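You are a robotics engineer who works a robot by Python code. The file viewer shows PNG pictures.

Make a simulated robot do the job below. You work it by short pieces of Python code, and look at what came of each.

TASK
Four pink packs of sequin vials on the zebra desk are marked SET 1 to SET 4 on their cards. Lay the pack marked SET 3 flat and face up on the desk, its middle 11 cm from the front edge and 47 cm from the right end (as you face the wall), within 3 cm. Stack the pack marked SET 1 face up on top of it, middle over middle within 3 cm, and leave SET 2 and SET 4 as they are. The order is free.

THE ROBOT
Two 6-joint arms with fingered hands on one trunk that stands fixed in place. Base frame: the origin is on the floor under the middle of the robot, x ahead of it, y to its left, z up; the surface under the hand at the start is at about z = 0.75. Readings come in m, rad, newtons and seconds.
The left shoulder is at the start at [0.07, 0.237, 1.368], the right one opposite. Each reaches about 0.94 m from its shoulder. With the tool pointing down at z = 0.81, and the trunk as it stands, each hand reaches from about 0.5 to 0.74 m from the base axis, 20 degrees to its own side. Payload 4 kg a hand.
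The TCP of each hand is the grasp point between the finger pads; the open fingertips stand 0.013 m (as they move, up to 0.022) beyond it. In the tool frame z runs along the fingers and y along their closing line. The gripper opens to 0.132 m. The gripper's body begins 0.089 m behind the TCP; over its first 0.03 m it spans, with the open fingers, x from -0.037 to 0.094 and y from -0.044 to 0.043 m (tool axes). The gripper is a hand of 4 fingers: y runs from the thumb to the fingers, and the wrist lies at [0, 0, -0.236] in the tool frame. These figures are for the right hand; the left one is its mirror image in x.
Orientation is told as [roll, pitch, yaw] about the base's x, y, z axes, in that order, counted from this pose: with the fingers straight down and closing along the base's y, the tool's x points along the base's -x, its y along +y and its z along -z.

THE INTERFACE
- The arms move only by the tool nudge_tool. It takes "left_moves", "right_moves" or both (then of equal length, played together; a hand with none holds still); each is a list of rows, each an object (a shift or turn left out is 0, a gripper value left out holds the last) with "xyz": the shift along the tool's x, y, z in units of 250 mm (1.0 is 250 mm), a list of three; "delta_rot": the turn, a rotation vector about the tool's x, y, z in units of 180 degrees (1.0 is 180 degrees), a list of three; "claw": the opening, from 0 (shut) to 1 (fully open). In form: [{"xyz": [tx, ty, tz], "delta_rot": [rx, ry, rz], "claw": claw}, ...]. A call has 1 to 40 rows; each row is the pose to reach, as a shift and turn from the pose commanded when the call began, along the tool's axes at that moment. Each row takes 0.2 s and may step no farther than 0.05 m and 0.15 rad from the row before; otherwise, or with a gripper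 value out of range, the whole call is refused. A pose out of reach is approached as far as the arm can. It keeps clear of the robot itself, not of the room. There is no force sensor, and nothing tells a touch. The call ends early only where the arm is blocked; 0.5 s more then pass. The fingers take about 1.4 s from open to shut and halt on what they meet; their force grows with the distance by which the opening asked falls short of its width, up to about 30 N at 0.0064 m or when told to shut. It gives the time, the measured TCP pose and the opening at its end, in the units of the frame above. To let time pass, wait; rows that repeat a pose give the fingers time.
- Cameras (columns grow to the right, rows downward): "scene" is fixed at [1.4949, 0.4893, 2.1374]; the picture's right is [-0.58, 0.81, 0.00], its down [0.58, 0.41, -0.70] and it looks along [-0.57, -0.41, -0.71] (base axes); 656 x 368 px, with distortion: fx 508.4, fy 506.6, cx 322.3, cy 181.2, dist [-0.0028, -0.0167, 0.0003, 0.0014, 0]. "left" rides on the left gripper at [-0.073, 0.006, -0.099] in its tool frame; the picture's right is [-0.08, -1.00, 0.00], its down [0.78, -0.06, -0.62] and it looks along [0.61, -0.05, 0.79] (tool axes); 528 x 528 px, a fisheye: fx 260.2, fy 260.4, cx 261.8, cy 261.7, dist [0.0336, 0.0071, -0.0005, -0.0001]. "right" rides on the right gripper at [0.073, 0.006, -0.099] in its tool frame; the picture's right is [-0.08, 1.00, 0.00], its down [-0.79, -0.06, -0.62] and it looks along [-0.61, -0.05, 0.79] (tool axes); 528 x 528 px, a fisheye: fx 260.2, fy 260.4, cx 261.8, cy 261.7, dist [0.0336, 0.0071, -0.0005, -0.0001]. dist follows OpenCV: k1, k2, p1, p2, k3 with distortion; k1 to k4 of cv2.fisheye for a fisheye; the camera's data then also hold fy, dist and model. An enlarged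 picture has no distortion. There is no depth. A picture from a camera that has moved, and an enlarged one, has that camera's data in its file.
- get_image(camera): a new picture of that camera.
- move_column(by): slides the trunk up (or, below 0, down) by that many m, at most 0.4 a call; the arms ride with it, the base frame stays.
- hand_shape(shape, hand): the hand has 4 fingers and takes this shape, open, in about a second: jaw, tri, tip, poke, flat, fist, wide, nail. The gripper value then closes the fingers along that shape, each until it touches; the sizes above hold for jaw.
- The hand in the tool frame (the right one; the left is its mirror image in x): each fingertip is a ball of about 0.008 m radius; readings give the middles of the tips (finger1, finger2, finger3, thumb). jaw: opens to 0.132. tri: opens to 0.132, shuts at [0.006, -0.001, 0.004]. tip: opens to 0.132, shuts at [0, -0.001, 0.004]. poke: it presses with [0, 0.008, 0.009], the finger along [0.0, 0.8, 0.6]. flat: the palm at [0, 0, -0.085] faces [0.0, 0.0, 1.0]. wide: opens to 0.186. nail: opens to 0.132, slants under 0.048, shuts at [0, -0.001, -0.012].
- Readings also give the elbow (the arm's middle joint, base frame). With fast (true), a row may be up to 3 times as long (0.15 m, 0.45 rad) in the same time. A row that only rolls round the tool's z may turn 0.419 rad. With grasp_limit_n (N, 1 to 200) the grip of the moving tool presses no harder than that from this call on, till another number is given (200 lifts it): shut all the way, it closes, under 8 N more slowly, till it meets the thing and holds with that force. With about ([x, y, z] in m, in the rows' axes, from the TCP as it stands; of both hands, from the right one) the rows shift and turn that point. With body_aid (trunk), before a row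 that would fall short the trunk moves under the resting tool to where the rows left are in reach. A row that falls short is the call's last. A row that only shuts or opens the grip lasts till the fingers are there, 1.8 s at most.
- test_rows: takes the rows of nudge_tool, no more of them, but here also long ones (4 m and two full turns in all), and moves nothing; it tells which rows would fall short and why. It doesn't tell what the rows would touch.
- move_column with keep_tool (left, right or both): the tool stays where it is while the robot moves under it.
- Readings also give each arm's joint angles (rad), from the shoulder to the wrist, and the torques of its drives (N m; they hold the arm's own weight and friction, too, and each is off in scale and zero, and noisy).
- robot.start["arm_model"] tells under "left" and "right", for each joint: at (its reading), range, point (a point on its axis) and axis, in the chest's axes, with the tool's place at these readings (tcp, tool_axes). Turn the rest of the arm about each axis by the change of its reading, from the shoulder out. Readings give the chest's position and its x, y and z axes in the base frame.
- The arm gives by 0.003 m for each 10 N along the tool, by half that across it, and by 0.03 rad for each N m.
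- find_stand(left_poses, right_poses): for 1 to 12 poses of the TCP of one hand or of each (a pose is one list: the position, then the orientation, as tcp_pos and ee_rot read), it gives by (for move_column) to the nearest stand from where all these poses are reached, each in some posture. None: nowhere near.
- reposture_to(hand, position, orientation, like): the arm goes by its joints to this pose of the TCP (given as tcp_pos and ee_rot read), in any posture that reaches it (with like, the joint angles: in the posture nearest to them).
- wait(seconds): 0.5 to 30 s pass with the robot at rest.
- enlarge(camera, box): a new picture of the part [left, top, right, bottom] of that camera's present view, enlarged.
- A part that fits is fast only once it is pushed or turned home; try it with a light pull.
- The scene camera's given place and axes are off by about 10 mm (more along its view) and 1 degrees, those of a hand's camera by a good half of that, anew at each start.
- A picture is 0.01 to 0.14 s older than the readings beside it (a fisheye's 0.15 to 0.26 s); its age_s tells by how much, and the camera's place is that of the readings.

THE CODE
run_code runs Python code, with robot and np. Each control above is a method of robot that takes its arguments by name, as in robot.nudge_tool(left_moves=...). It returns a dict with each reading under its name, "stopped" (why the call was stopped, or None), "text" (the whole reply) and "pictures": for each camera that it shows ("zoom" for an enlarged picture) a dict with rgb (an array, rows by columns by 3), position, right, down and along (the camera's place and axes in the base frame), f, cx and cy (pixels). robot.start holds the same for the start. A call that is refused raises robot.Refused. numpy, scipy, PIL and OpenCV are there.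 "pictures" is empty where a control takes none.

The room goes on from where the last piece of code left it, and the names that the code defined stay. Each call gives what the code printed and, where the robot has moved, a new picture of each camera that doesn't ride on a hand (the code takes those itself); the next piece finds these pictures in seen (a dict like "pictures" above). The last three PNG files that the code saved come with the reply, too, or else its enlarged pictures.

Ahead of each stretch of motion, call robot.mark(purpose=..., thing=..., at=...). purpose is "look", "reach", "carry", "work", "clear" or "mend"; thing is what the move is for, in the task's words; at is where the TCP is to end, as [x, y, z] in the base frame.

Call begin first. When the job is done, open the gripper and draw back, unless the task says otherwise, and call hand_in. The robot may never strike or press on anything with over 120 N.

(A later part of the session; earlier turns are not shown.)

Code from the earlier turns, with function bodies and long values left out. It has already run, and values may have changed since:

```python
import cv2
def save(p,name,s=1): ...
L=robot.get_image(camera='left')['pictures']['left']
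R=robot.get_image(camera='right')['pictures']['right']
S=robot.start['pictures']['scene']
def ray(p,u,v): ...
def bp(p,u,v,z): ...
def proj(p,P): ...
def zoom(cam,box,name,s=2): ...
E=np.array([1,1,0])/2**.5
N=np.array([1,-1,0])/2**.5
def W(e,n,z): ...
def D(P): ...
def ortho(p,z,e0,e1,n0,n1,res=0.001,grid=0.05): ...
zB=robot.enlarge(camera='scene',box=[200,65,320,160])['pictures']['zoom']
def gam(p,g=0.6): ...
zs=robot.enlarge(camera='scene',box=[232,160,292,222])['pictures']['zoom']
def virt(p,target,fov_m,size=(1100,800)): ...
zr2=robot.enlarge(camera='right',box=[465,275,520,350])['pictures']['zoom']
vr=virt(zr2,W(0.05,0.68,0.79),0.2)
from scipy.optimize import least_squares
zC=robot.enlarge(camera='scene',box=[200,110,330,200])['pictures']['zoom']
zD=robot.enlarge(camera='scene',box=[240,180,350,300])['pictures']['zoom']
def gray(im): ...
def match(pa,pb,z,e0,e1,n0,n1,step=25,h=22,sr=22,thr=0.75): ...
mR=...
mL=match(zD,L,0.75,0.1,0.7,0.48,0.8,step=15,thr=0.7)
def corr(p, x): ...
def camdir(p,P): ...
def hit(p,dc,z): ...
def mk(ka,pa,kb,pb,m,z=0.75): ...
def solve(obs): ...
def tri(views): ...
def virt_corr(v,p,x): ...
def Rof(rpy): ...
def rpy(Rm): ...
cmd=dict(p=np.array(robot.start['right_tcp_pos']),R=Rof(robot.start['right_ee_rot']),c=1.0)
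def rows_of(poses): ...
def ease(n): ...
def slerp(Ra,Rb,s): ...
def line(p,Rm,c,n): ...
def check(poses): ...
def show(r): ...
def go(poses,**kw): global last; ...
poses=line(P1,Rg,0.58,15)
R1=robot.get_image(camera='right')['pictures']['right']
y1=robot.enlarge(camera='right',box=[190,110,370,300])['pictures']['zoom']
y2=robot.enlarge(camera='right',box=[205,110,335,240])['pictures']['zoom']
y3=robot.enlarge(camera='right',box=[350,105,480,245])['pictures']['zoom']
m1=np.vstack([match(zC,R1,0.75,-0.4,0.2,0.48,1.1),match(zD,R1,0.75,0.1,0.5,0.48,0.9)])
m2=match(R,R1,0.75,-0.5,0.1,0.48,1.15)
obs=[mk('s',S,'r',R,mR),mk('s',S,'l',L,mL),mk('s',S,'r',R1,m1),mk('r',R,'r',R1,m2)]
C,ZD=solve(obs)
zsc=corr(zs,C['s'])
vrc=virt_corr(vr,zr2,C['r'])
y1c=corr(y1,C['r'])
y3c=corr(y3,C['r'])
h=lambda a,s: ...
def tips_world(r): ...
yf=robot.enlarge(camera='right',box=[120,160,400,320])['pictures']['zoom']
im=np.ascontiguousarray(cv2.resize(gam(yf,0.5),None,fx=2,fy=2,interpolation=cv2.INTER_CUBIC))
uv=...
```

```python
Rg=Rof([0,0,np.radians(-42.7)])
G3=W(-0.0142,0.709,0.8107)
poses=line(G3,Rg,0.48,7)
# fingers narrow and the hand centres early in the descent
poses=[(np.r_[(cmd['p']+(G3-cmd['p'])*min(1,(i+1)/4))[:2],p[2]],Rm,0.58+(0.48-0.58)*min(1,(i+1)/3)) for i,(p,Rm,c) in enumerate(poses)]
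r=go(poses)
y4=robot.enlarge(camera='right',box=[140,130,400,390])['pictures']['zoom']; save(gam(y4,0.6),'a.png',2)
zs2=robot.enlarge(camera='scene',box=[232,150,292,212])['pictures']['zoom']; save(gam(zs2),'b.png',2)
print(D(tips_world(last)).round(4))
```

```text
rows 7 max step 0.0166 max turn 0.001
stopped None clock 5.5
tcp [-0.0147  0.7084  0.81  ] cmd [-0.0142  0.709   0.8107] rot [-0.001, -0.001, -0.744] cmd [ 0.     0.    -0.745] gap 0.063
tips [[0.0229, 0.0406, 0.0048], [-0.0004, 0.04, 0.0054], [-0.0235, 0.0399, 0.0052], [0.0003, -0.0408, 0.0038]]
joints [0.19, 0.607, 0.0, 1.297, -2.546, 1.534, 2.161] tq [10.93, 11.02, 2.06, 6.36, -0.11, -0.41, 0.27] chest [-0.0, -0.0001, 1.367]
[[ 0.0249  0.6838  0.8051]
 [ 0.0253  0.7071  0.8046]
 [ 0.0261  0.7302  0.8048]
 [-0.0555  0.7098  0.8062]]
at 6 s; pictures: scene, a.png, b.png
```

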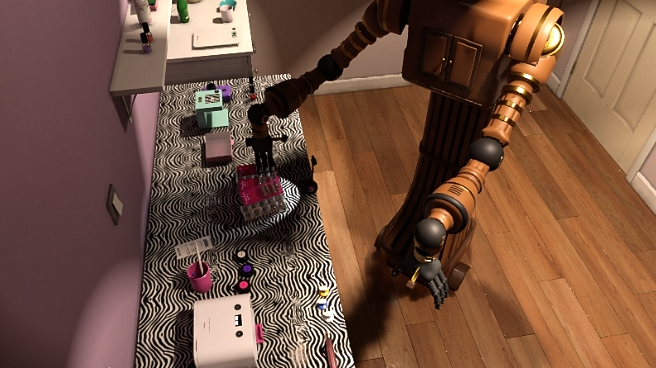

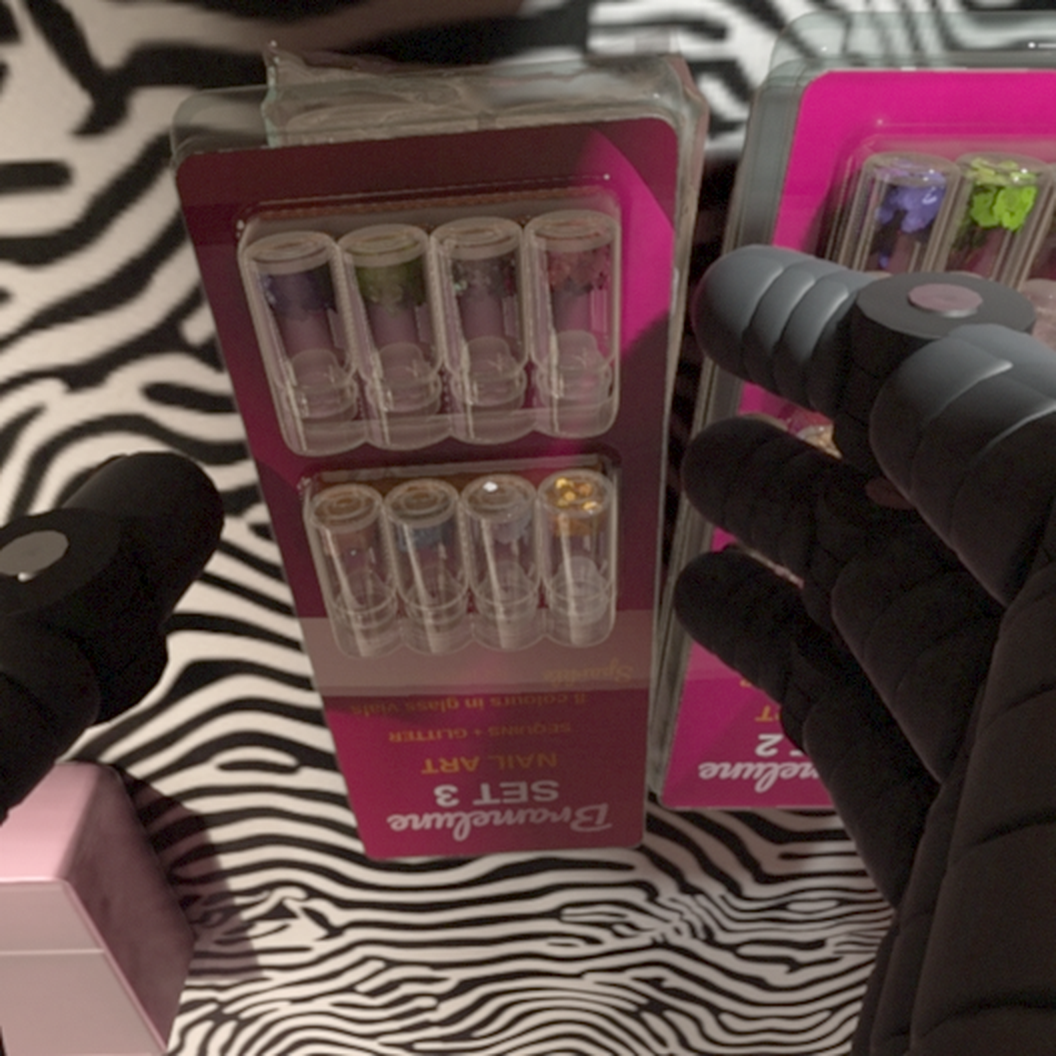

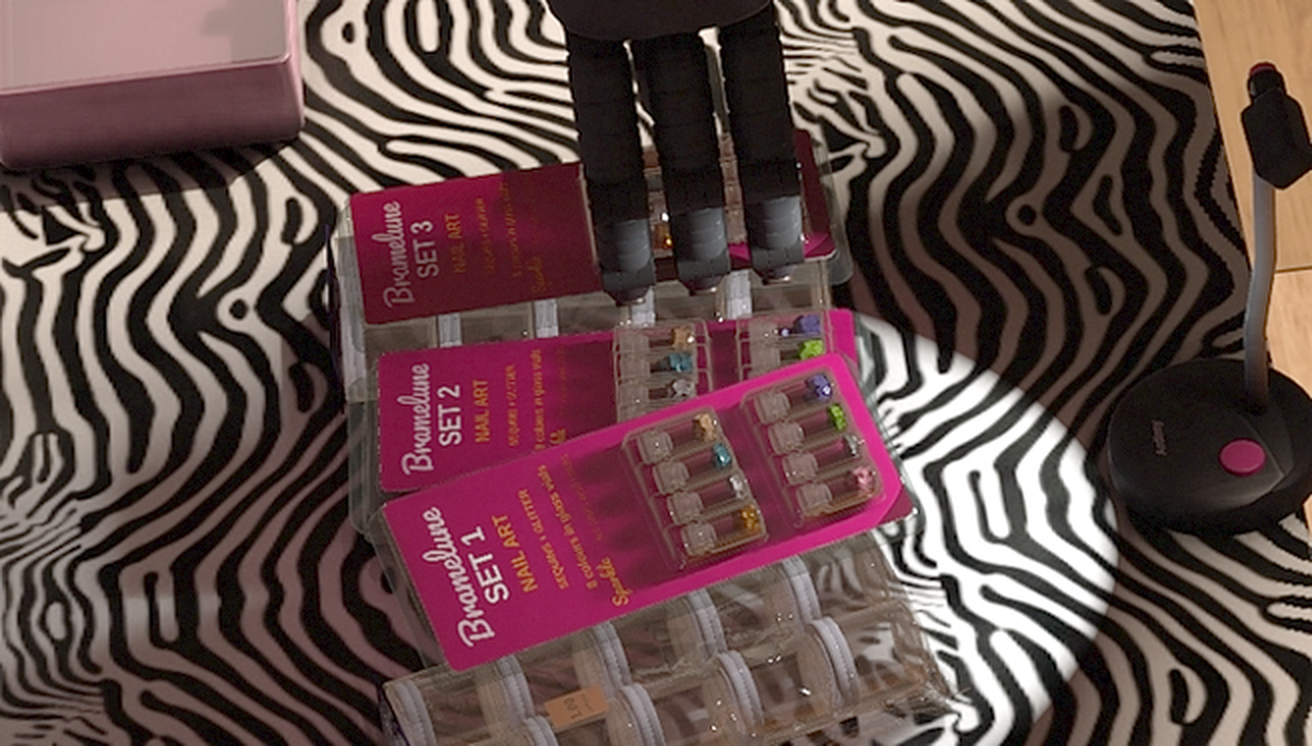

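```python
y4c=corr(y4,C['r'])
for n,vs in [('s3 rf',[(zsc,h((972,10),2.4)),(vrc,(403,642)),(y1c,h((154,209),2)),(y4c,h((171,156),2))]),
             ('s3 lf',[(zsc,h((1003,162),2.4)),(vrc,(443,468)),(y1c,h((602,171),2)),(y4c,h((680,114),2))]),
             ('s3 rb',[(zsc,h((415,90),2.4)),(y1c,h((298,1000),2)),(y4c,h((367,859),2))]),
             ('s3 lb',[(zsc,h((440,246),2.4)),(y1c,h((594,986),2)),(y4c,h((643,848),2))]),
             ('s3 rb h',[(y1c,h((298,1000),2)),(y4c,h((367,859),2))]),
             ('s3 lb h',[(y1c,h((594,986),2)),(y4c,h((643,848),2))]),
             ('s3 rf h',[(y1c,h((154,209),2)),(y4c,h((171,156),2))]),
             ('s3 lf h',[(y1c,h((602,171),2)),(y4c,h((680,114),2))]),
             ]:
    X,e=tri(vs); print(n,D(X).round(4),e)
R2=robot.get_image(camera='right')['pictures']['right']
m3=match(zC,R2,0.75,-0.4,0.2,0.48,1.1); m4=match(R1,R2,0.75,-0.3,0.3,0.48,1.1); print(len(m3),len(m4))
obs=obs[:4]+[mk('s',S,'r',R2,m3),mk('r',R1,'r',R2,m4)]
C2,ZD2=solve(obs)
```

```text
s3 rf [-0.0459  0.6634  0.796 ] [1.0, 0.3, 0.1, 0.9]
s3 lf [0.0142 0.6608 0.7965] [0.6, 0.3, 0.4, 0.9]
s3 rb [-0.0398  0.8115  0.7968] [0.1, 0.8, 0.7]
s3 lb [0.0209 0.8081 0.7978] [0.6, 0.5, 0.6]
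s3 rb h [-0.0393  0.8084  0.7993] [0.6, 0.6]
s3 lb h [0.0203 0.8057 0.8002] [0.2, 0.2]
s3 rf h [-0.0458  0.6638  0.7961] [0.5, 0.5]
s3 lf h [0.0121 0.6586 0.8096] [0.0, 0.0]
79 155
cost 70.90689546091137 z 0.7556 +- 0.0032
[[-1.6  0.9 14.1  1.7 -4.9  5.5]
 [ 2.8  4.   1.8  3.2  7.3  0.6]
 [ 7.5  3.6  0.7  6.1 -4.8 -0.7]]
at 6 s; pictures: none, as the robot has not moved
```

```python
def resid(o,C,z):
    ka,pa,da,kb,pb,db=o
    return D(hit(corr(pa,C[ka]),da,z)), (D(hit(corr(pb,C[kb]),db,z))-D(hit(corr(pa,C[ka]),da,z)))[:,:2]*1000
for o in obs:
    P,e=resid(o,C,ZD); nn=np.linalg.norm(e,axis=1); print(o[0],o[3],len(e),'med',np.median(e,0).round(2),'mad',np.median(np.abs(e-np.median(e,0)),0).round(2),'out',(nn>4).sum())
P,e=resid(obs[5],C,ZD); print(np.c_[P[:,:2],e].round(3)[::5])
for p in (R1,R2,y1,y4): print(p['position'],p['along'],p['right'],p['age_s'])
```

```text
s r 336 med [-0.   -0.03] mad [0.3  0.14] out 0
s l 81 med [-0.06  0.01] mad [0.29 0.15] out 0
s r 176 med [-0.06  0.07] mad [0.38 0.19] out 0
r r 133 med [0.1  0.05] mad [0.39 0.34] out 1
s r 79 med [0.89 0.97] mad [0.25 0.25] out 0
r r 155 med [0.96 1.52] mad [0.39 0.71] out 5
[[ 0.087  1.049  1.666  4.3  ]
 [-0.086  1.047  0.289  2.522]
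 [ 0.062  1.024  1.229  3.534]
 [-0.061  1.023  1.27   2.749]
 [ 0.062  1.     0.886  3.235]
 [-0.061  0.999  0.852  2.452]
 [ 0.062  0.975  1.115  3.045]
 [-0.061  0.974  0.562  2.167]
 [ 0.037  0.95   1.344  2.811]
 [-0.086  0.95   1.145  1.856]
 [ 0.012  0.926  1.043  2.516]
 [-0.111  0.925  0.365  2.072]
 [ 0.012  0.901  1.073  2.315]
 [-0.111  0.901  0.075  1.81 ]
 [-0.111  0.876 -0.217  2.06 ]
 [-0.086  0.827  0.356  1.645]
 [ 0.261  0.779  3.777  2.281]
 [ 0.261  0.754  3.941  2.223]
 [-0.111  0.729  1.098  0.563]
 [-0.234  0.729  0.618  0.656]
 [-0.185  0.704  0.506  0.529]
 [-0.136  0.68   0.65   0.951]
 [ 0.111  0.655  1.905  1.001]
 [-0.013  0.655  1.064  1.362]
 [-0.136  0.655  0.527  0.936]
 [ 0.136  0.63   1.883  1.073]
 [ 0.012  0.63   1.35   0.9  ]
 [-0.112  0.63   0.204  1.085]
 [ 0.111  0.605  2.448  0.719]
 [-0.013  0.605  1.409  0.553]
 [-0.136  0.606  1.039  0.253]]
[ 0.4355 -0.4563  0.9822] [ 0.4198 -0.4537 -0.7861] [ 0.732   0.6814 -0.0024] 0.189
[ 0.4415 -0.4585  0.9079] [ 0.4218 -0.4506 -0.7867] [0.7315 0.6818 0.0017] 0.201
[ 0.4355 -0.4563  0.9822] [ 0.4198 -0.4537 -0.7861] [ 0.732   0.6814 -0.0024] 0.189
[ 0.4415 -0.4585  0.9079] [ 0.4218 -0.4506 -0.7867] [0.7315 0.6818 0.0017] 0.201
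at 6 s; pictures: none, as the robot has not moved
```

```python
def pid(p): return tuple(np.round(p['position'],4))
# fingertip outline centres seen in yf (2x), for the pose R1
tipobs=[((828,403),0),((805,551),1),((789,666),2),((186,590),3)]
tipsR1=np.array([[0.023,0.044,0.0047],[0.0002,0.0439,0.0045],[-0.0228,0.044,0.0053],[0.0003,-0.0457,0.004]])
TW=W(-0.0173,0.7025,0.8842)+tipsR1@Rof([-0.002,0.001,-0.747]).T
def solve2(obs):
    ids=sorted({pid(p) for o in obs for k,p in((o[0],o[1]),(o[3],o[4])) if k=='r'})
    def cam(x,k,p):
        c=dict(s=x[0:6],r=x[6:12],l=x[12:18])[k]
        if k=='r': i=ids.index(pid(p)); c=c+x[19+6*i:25+6*i]
        return corr(p,c)
    def f(x):
        z=x[18]; out=[]
        for ka,pa,da,kb,pb,db in obs:
            A=hit(cam(x,ka,pa),da,z);B=hit(cam(x,kb,pb),db,z)
            out.append(((A-B)[:,:2]/0.0006).ravel()/np.sqrt(max(1,len(A)/40)))
        q=corr(yf,x[6:12])
        for uv,i in tipobs: out.append((proj(q,TW[i])[0]-np.array(h(uv,2)))/4.)
        sg=np.r_[[0.006,0.006,0.012],[0.01]*3,[0.0035]*3,[0.006]*3,[0.0035]*3,[0.006]*3]
        out.append(x[:18]/sg); out.append([(z-0.75)/0.01]); out.append(x[19:]/np.tile([0.0005]*3+[0.0015]*3,len(ids)))
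        return np.concatenate(out)
    s=least_squares(f,np.r_[np.zeros(18),0.75,np.zeros(6*len(ids))],loss='soft_l1',x_scale=0.01)
    cov=np.linalg.inv(s.jac.T@s.jac); x=s.x
    print('cost',round(s.cost,1),'z',x[18].round(4),'+-',np.sqrt(cov[18,18]).round(4)); print((np.r_[x[:18],x[19:]]*1000).reshape(-1,6).round(1))
    return dict(s=x[0:6],r=x[6:12],l=x[12:18]),x[18],{k:x[19+6*i:25+6*i] for i,k in enumerate(ids)}
C,ZD,PE=solve2(obs)
def xr(p): return C['r']+PE.get(pid(p),0)
def cr(p): return corr(p,xr(p))
zsc=corr(zs,C['s']); vrc=virt_corr(vr,zr2,xr(zr2)); y1c=cr(y1); y3c=cr(y3); y4c=cr(y4)
for n,vs in [('s3 rf',[(zsc,h((972,10),2.4)),(vrc,(403,642)),(y1c,h((154,209),2)),(y4c,h((171,156),2))]),
             ('s3 lf',[(zsc,h((1003,162),2.4)),(vrc,(443,468)),(y1c,h((602,171),2)),(y4c,h((680,114),2))]),
             ('s3 rb',[(zsc,h((415,90),2.4)),(y1c,h((298,1000),2)),(y4c,h((367,859),2))]),
             ('s3 lb',[(zsc,h((440,246),2.4)),(y1c,h((594,986),2)),(y4c,h((643,848),2))]),
             ]:
    X,e=tri(vs); print(n,D(X).round(4),e)
```

```text
cost 110.6 z 0.7511 +- 0.0012
[[-1.   3.8  0.3  0.7 -2.9  7.2]
 [ 4.7 -0.1  1.9  3.7  5.4  2.1]
 [-0.4 -0.2 -0.8  5.6 -8.  -1.3]
 [ 0.1  0.2  0.  -0.2 -0.3 -1. ]
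 [-0.   0.4 -0.   0.2  1.7  2.4]
 [-0.2 -0.8  0.1  0.1 -1.  -0.3]]
s3 rf [-0.0457  0.6648  0.7941] [0.8, 0.2, 0.3, 0.3]
s3 lf [0.0145 0.6623 0.7944] [0.4, 0.3, 0.4, 0.2]
s3 rb [-0.04    0.8134  0.7943] [0.0, 0.2, 0.1]
s3 lb [0.0209 0.8101 0.7954] [0.5, 0.4, 0.2]
at 6 s; pictures: none, as the robot has not moved
```

```python
G3=W(-0.0142,0.7098,0.8088)
r=go([(G3,Rg,0.44),(G3,Rg,0.0)],grasp_limit_n=12)
y5=robot.enlarge(camera='right',box=[140,130,400,390])['pictures']['zoom']; save(gam(y5,0.6),'a.png',2)
print(D(tips_world(last)).round(4))
```

```text
rows 2 max step 0.0021 max turn 0.0
stopped None clock 7.4
tcp [-0.0148  0.7095  0.8097] cmd [-0.0142  0.7098  0.8088] rot [0.0, 0.0, -0.745] cmd [ 0.     0.    -0.745] gap 0.043
tips [[0.0222, 0.0283, 0.0046], [0.0006, 0.0299, 0.0051], [-0.0235, 0.0303, 0.0058], [-0.0001, -0.0301, 0.0027]]
joints [0.195, 0.606, 0.0, 1.286, -2.552, 1.532, 2.155] tq [11.1, 10.03, 2.07, 5.9, -0.09, -0.53, 0.22] chest [-0.0002, 0.0002, 1.3671]
[[ 0.0125  0.6862  0.8051]
 [ 0.015   0.7077  0.8046]
 [ 0.0164  0.7318  0.8039]
 [-0.0449  0.7108  0.807 ]]
at 7 s; pictures: scene, a.png
```

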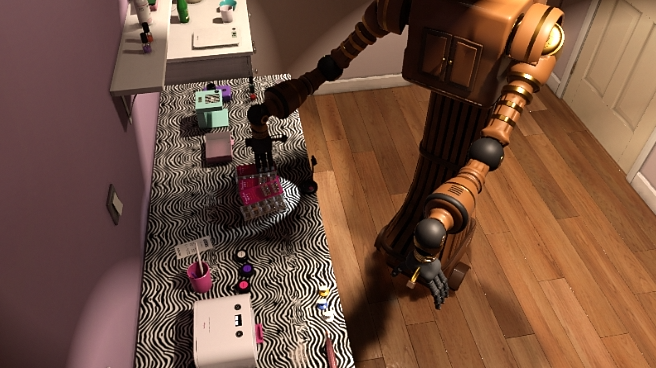

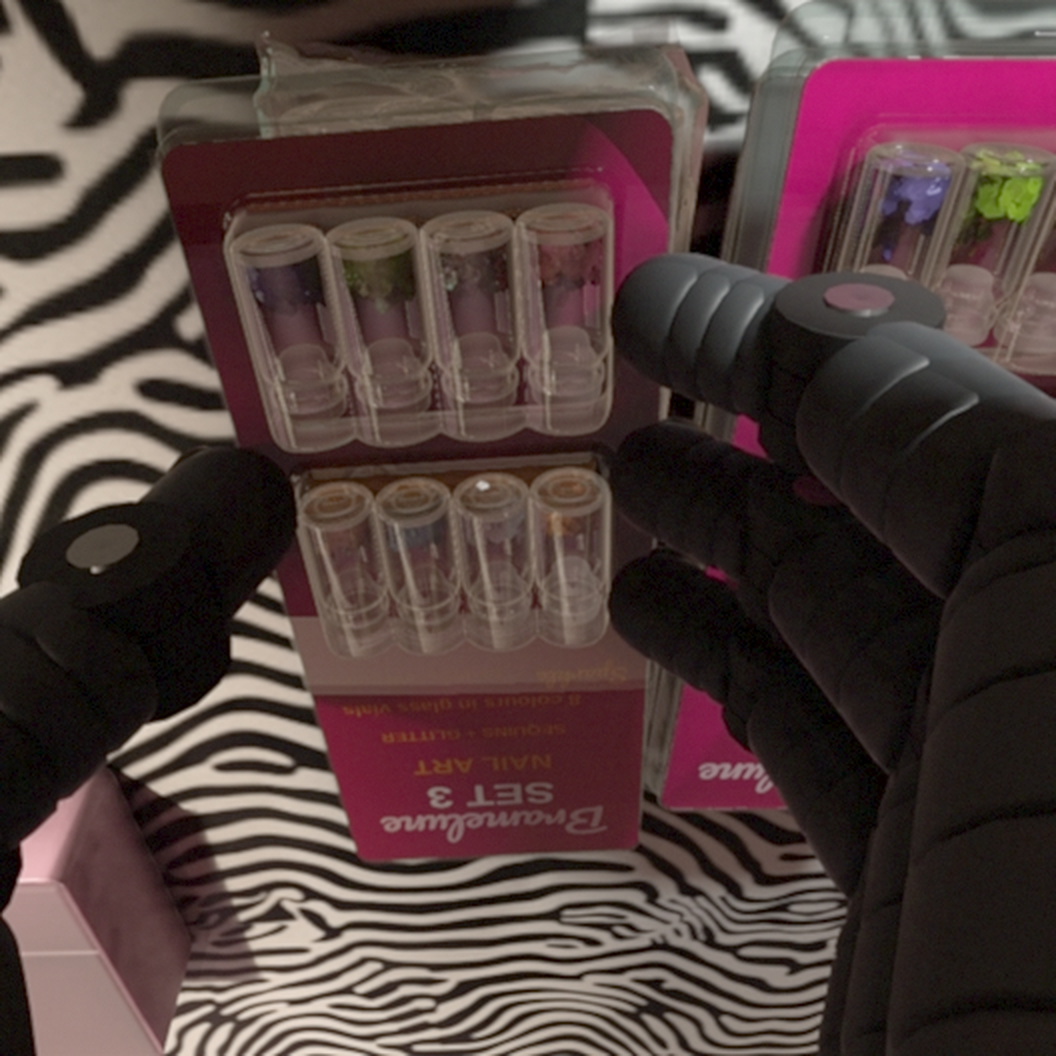

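```python
save(ortho(corr(zB,C['s']),ZD,-0.76,-0.1,0.49,0.85,0.0005,0.05),'b.png')
robot.mark(purpose='carry',thing='the pack marked SET 3',at=W(-0.239,0.611,0.776).tolist())
r=go([(G3+[0,0,dz],Rg,0.0) for dz in (0.003,0.009,0.017,0.027,0.035)])
y6=robot.enlarge(camera='right',box=[140,130,400,390])['pictures']['zoom']; save(gam(y6,0.6),'a.png',2)
zs3=robot.enlarge(camera='scene',box=[232,140,292,202])['pictures']['zoom']; save(gam(zs3),'c.png',2)
```

```text
rows 5 max step 0.01 max turn 0.0
stopped None clock 8.9
tcp [-0.0127  0.7108  0.8433] cmd [-0.0142  0.7098  0.8438] rot [0.0, 0.0, -0.745] cmd [ 0.     0.    -0.745] gap 0.0155
tips [[0.0228, 0.0172, 0.0043], [0.0002, 0.0161, 0.0043], [-0.0233, 0.017, 0.0061], [-0.0009, -0.0168, 0.0041]]
joints [0.188, 0.649, 0.0, 1.382, -2.506, 1.607, 2.203] tq [11.26, 11.35, 2.13, 5.69, -0.08, -0.46, 0.16] chest [0.0001, -0.0002, 1.367]
at 9 s; pictures: scene, b.png, a.png, c.png
```

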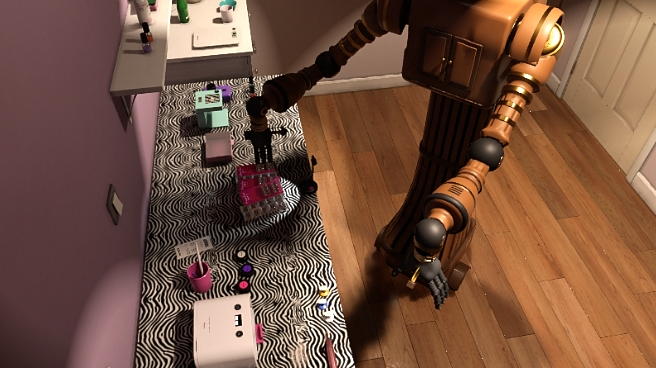

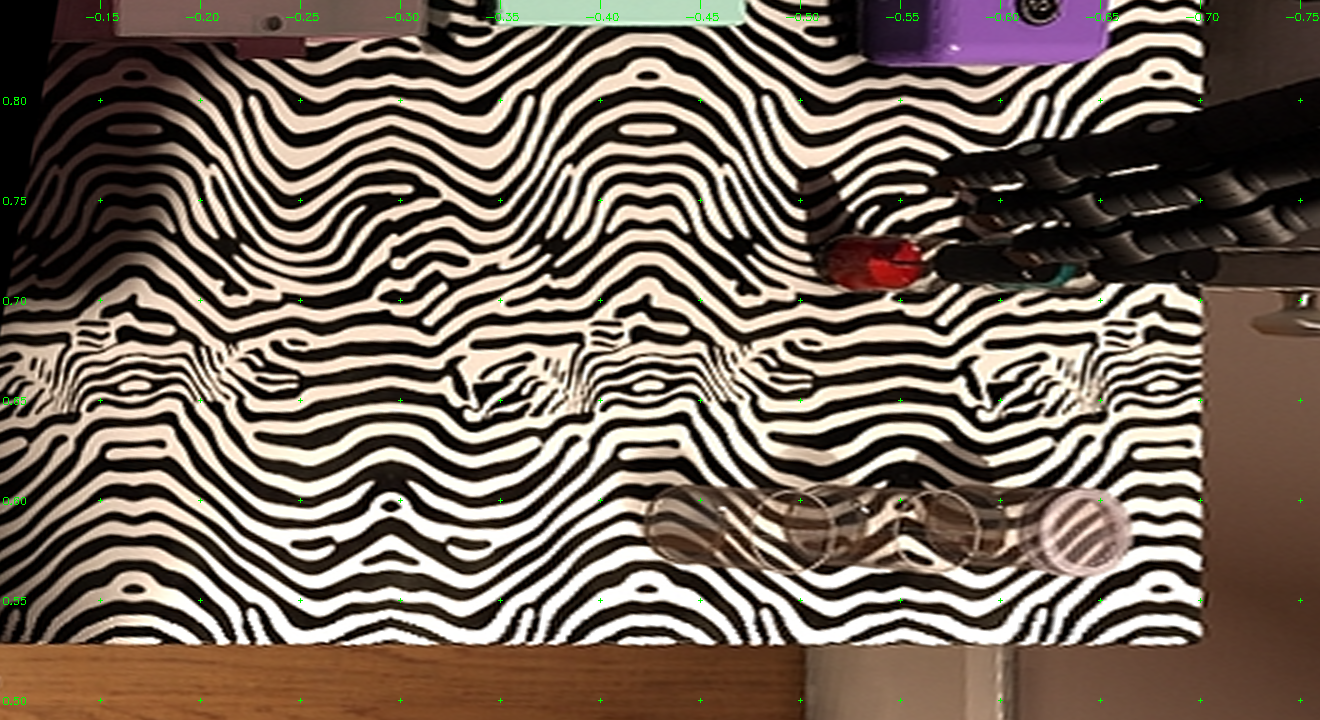

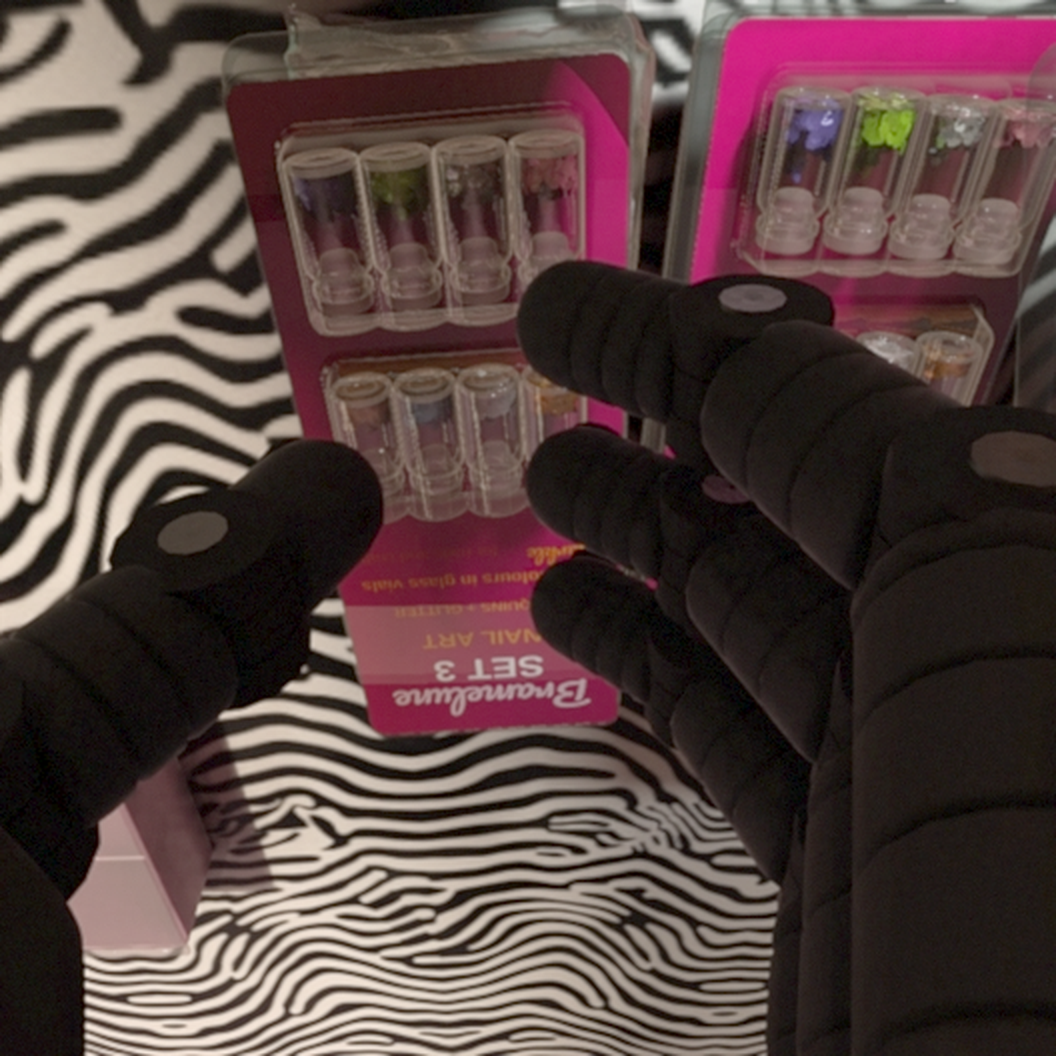

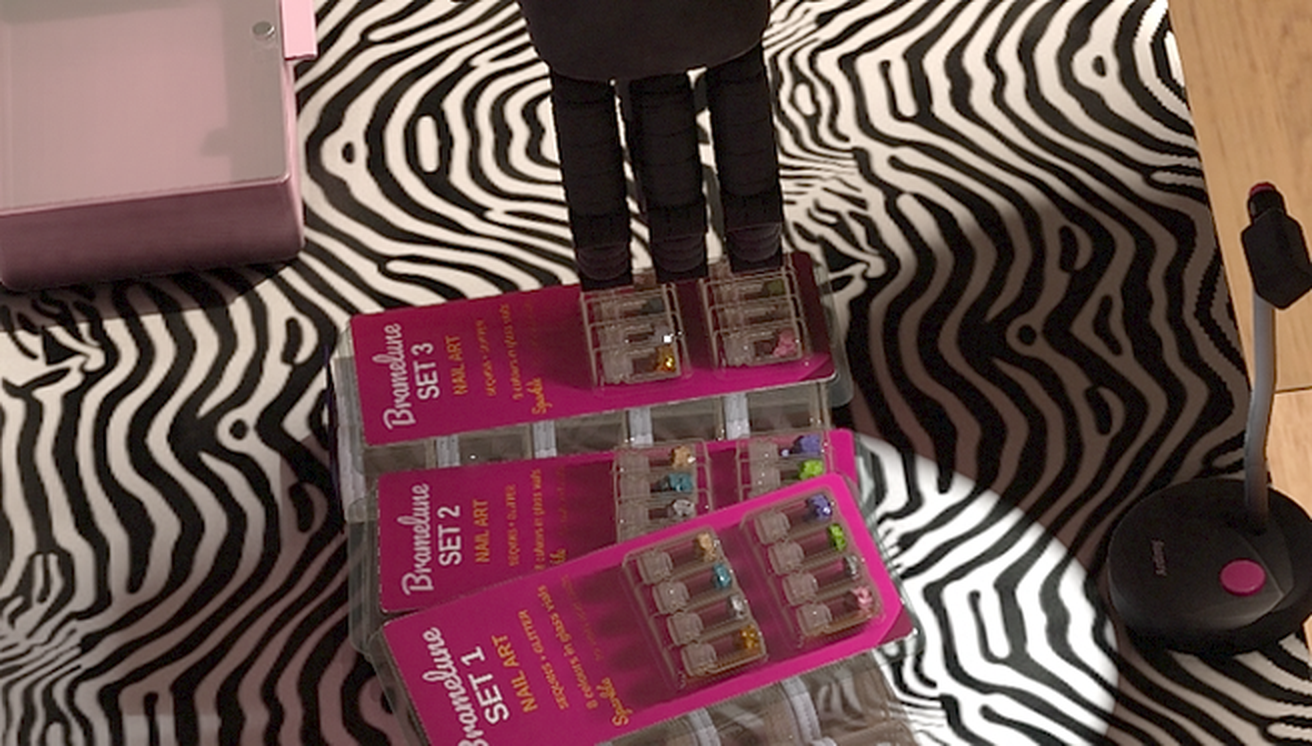

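```python
def refine(p,refs,z=None,box=(-0.3,0.3,0.5,1.1),**kw):
    # pose of one hand picture from the desk pattern, against calibrated pictures
    z=ZD if z is None else z
    q=corr(p,C['r']); Ps=[];ds=[]
    for ref in refs:
        m=match(ref,q,z,*box,**kw)
        if len(m):
            Ps.append(m[:,:1]*E+m[:,1:2]*N+[0,0,z]); ds.append(camdir(q,m[:,2:3]*E+m[:,3:4]*N+[0,0,z]))
    Ps=np.vstack(Ps); ds=np.vstack(ds)
    f=lambda x: np.r_[((hit(corr(p,C['r']+x),ds,z)-Ps)[:,:2]/0.0004).ravel()/np.sqrt(max(1,len(Ps)/60)),x/np.r_[[0.001]*3,[0.002]*3]]
    s=least_squares(f,np.zeros(6),loss='cauchy',x_scale=0.01)
    o=corr(p,C['r']+s.x); print(len(Ps),'matches, cost',round(s.cost,1),'x',(s.x*1000).round(1),'cam',D(o['position']).round(4),'shift',(D(o['position']-q['position'])*1000).round(1))
    return o
y4r=refine(y4,[cr(R1),cr(R2)],step=12,h=16,sr=8)
y5r=refine(y5,[y4r],step=12,h=16,sr=8)
y6r=refine(y6,[y4r,cr(R1)],step=12,h=16,sr=8)
# blister tops
for n,vs in [('rf',[(y4r,h((171,156),2))]),]:
    pass
for nm,p,pts in (('y4',y4r,[(171,156),(680,114),(367,859),(643,848)]),('y5',y5r,[(158,149),(674,106),(358,861),(638,850)]),('y6',y6r,[(222,88),(630,51),(372,735),(619,724)])):
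    print(nm,[D(bp(p,*h(a,2),0.7944)).round(4)[:2] for a in pts])
im=gam(y5,0.45); save(im[190:330,90:200],'a.png',8); save(im[110:340,270:400],'b.png',5)
save(gam(vr,0.7)[120:680,380:920],'c.png',2)
```

```text
802 matches, cost 90.5 x [-0.5 -1.2  0.   0.6 -1.4  0.2] cam [-0.0078  0.6368  0.9056] shift [-0.5 -0.9 -0.7]
372 matches, cost 50.1 x [ 1.2 -0.5 -0.6  0.4 -2.6  2.5] cam [-0.0059  0.6382  0.9042] shift [ 1.2 -0.7  0.2]
610 matches, cost 100.9 x [ 0.9 -1.4 -0.9  0.7  0.3  1.1] cam [-0.0055  0.6376  0.9398] shift [ 1.  -1.7 -0.1]
y4 [array([-0.0459,  0.6646]), array([0.0141, 0.6621]), array([-0.0402,  0.8126]), array([0.0205, 0.811 ])]
y5 [array([-0.0451,  0.6647]), array([0.0148, 0.6624]), array([-0.0407,  0.8126]), array([0.0203, 0.8111])]
y6 [array([-0.0453,  0.6647]), array([0.0151, 0.6619]), array([-0.0402,  0.8127]), array([0.0216, 0.8111])]
at 9 s; pictures: a.png, b.png, c.png
```

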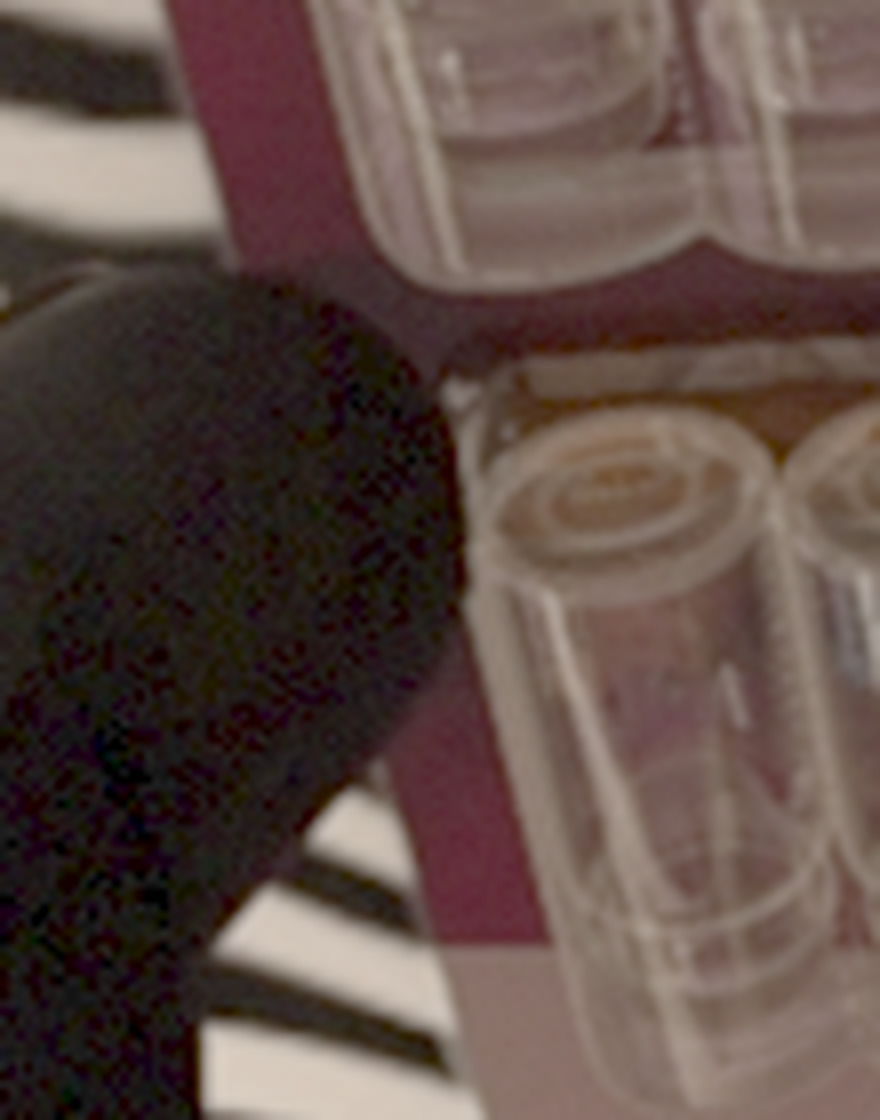

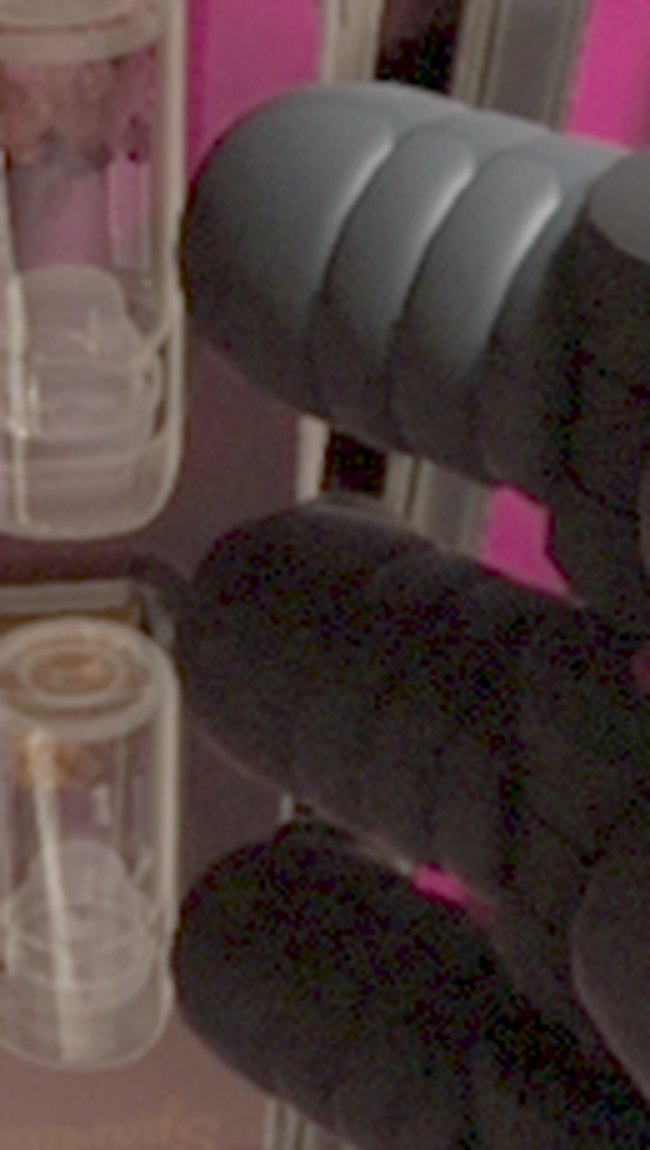

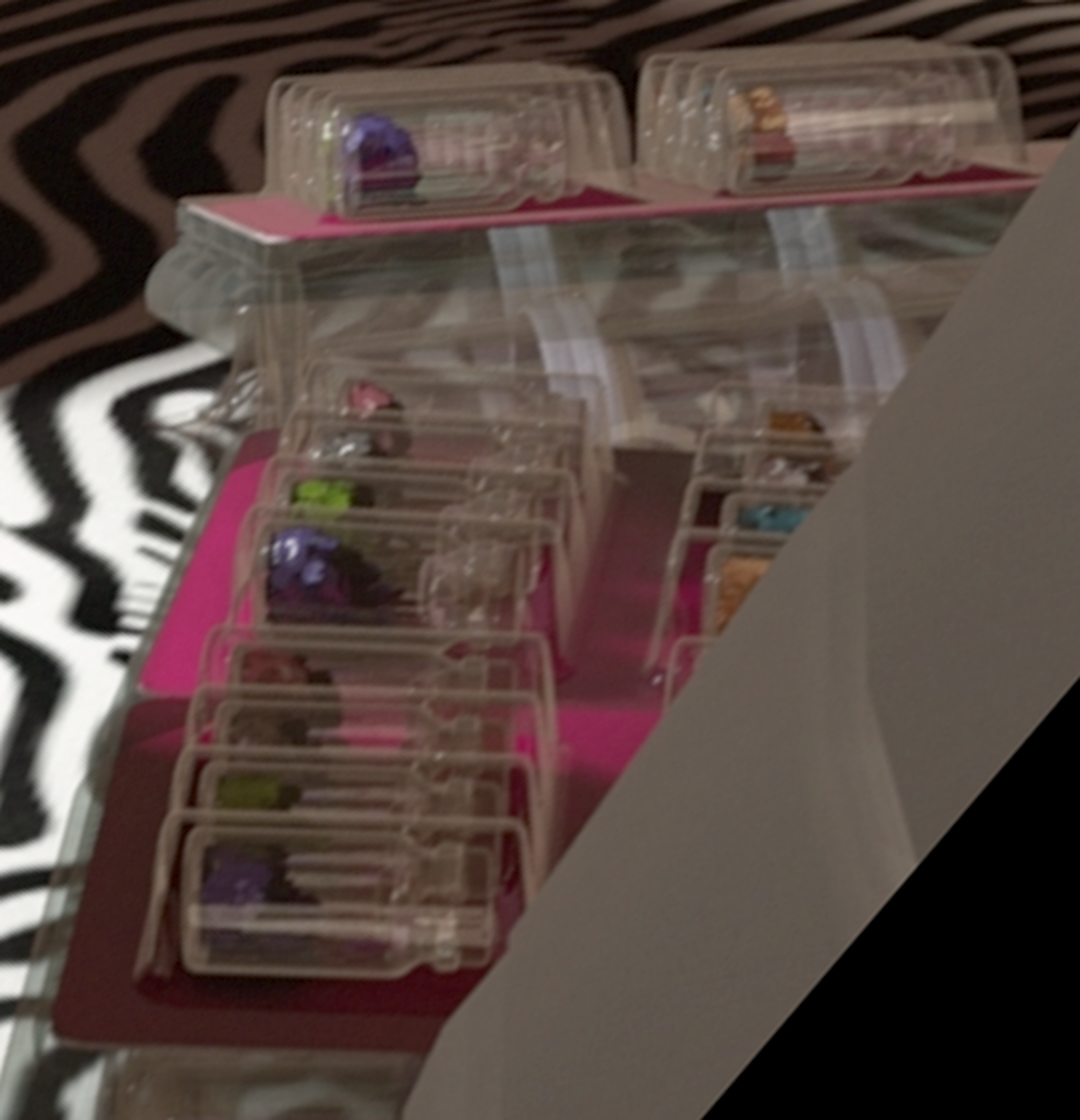

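```python
g=robot.get_image(camera='right'); print([k for k in g]); print(g['text'])
y7=robot.enlarge(camera='right',box=[195,120,320,200])['pictures']['zoom']; save(gam(y7,0.55),'a.png',2.2)
zs4=robot.enlarge(camera='scene',box=[230,163,250,205])['pictures']['zoom']; save(gam(zs4,0.55),'b.png',2.2)
zs5=robot.enlarge(camera='scene',box=[262,158,292,205])['pictures']['zoom']; save(gam(zs5,0.55),'c.png',2.2)
print(zs4['f'],zs5['f'])
```

```text
['stopped', 'text', 'taken', 'pictures']
taken
4500.4 4018.0
at 9 s; pictures: a.png, b.png, c.png
```

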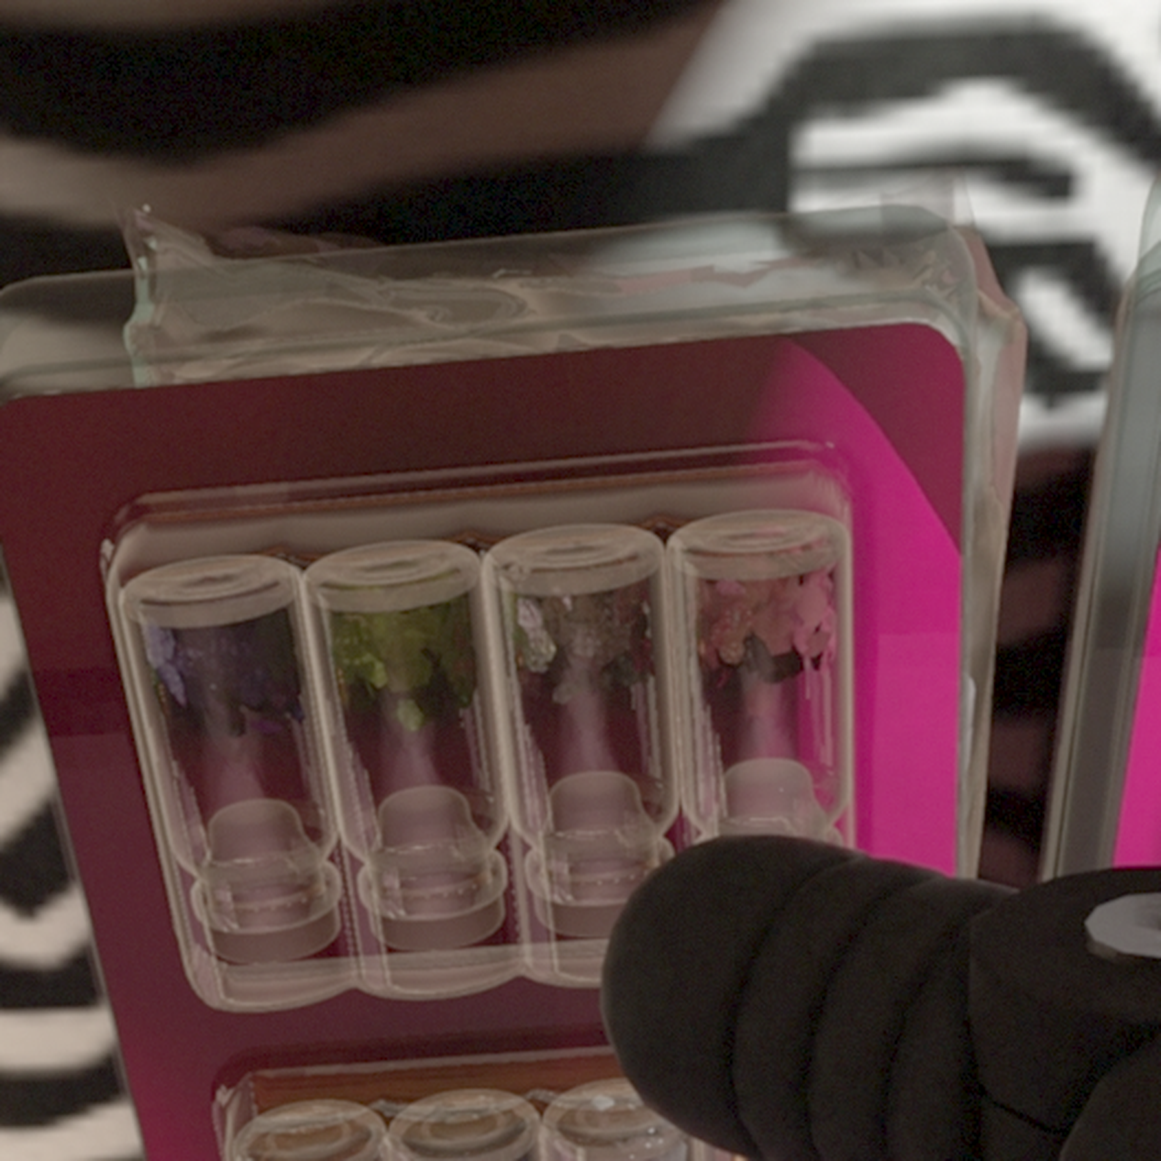

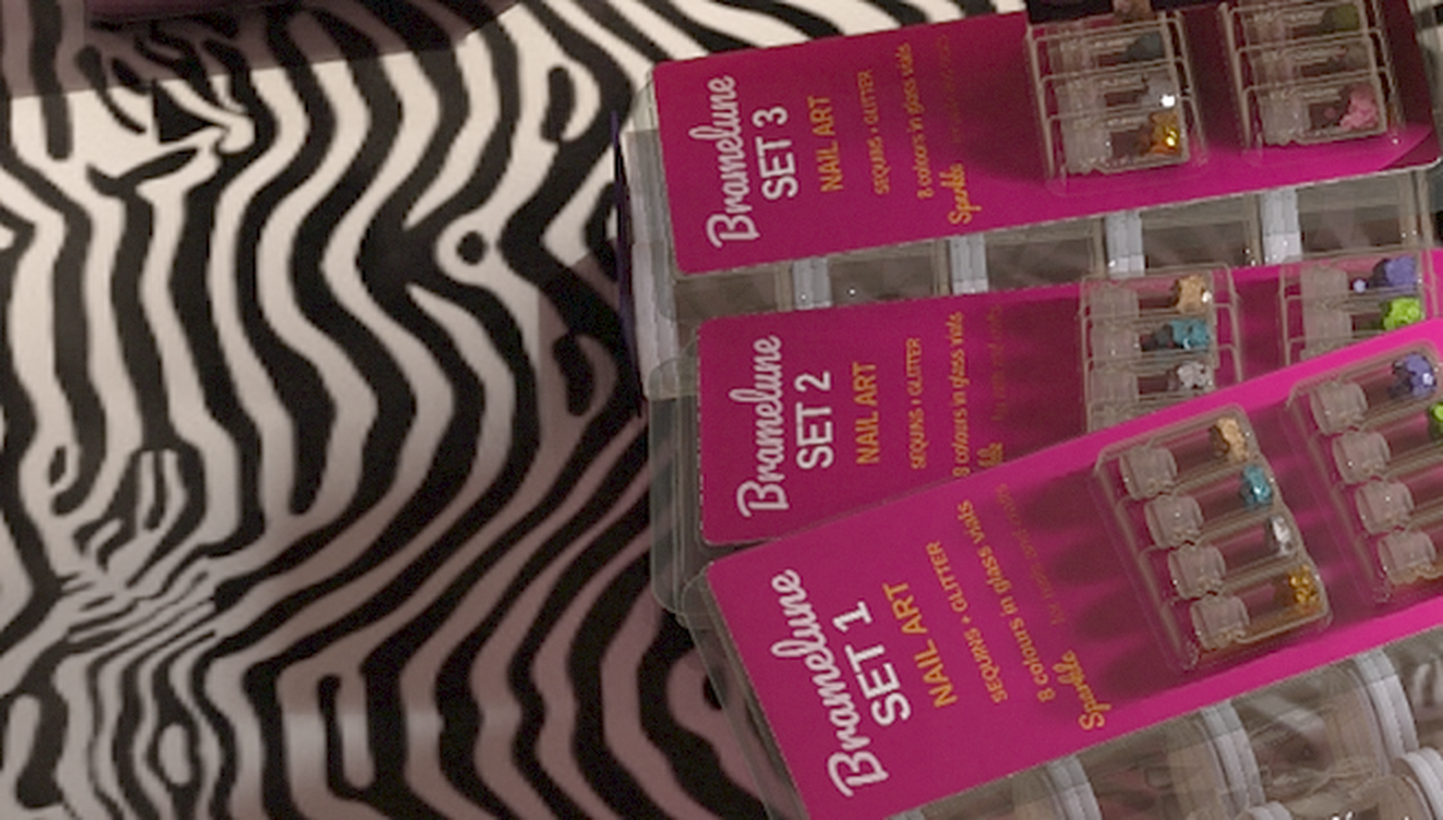

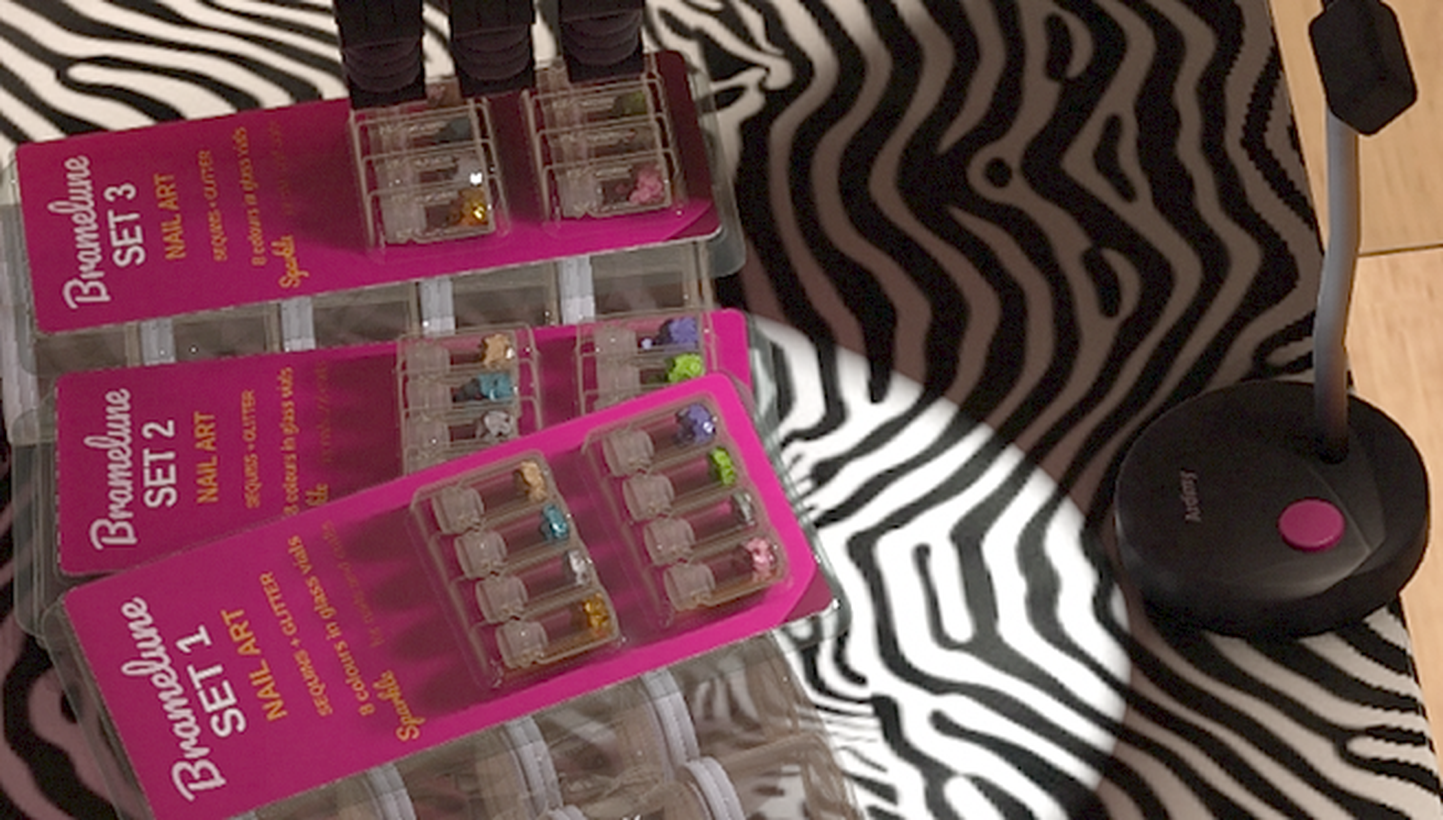

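```python
zs4c=corr(zs4,C['s']); zs5c=corr(zs5,C['s']); y7r=corr(y7,np.zeros(6))
for k in('position','right','down','along'): y7r[k]=y6r[k]
for z in (0.7944,0.789,0.783,0.779):
    print('z',z,'scene front bottom',D(bp(zs5c,*h((738,230),2.2),z)).round(4),'scene left bottom',D(bp(zs5c,*h((722,277),2.2),z)).round(4),'hand front bottom',D(bp(y7r,*h((500,240),2.2),z)).round(4),'lip',D(bp(y7r,*h((500,333),2.2),z)).round(4),'card',D(bp(y7r,*h((500,358),2.2),z)).round(4))
a=gam(ortho(zs5c,0.783,-0.07,0.19,0.63,0.84,0.0003,0.01),0.55); save(a,'a.png',1.4)
a=gam(ortho(y7r,0.783,-0.06,0.04,0.64,0.70,0.0001,0.01),0.55); save(a,'b.png')
a=gam(ortho(zs4c,0.783,-0.07,0.19,0.76,0.85,0.0002,0.01),0.55); save(a,'c.png')
```

```text
z 0.7944 scene front bottom [0.0152 0.6582 0.7944] scene left bottom [0.0292 0.6632 0.7944] hand front bottom [-0.0125  0.6567  0.7944] lip [-0.0128  0.6616  0.7944] card [-0.0129  0.6629  0.7944]
z 0.789 scene front bottom [0.0096 0.658  0.789 ] scene left bottom [0.0236 0.663  0.789 ] hand front bottom [-0.0127  0.6575  0.789 ] lip [-0.0131  0.6625  0.789 ] card [-0.0132  0.6639  0.789 ]
z 0.783 scene front bottom [0.0034 0.6577 0.783 ] scene left bottom [0.0175 0.6627 0.783 ] hand front bottom [-0.013   0.6582  0.783 ] lip [-0.0134  0.6635  0.783 ] card [-0.0135  0.6649  0.783 ]
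z 0.779 scene front bottom [-0.0007  0.6576  0.779 ] scene left bottom [0.0134 0.6626 0.779 ] hand front bottom [-0.0132  0.6588  0.779 ] lip [-0.0136  0.6641  0.779 ] card [-0.0137  0.6656  0.779 ]
at 9 s; pictures: a.png, b.png, c.png
```

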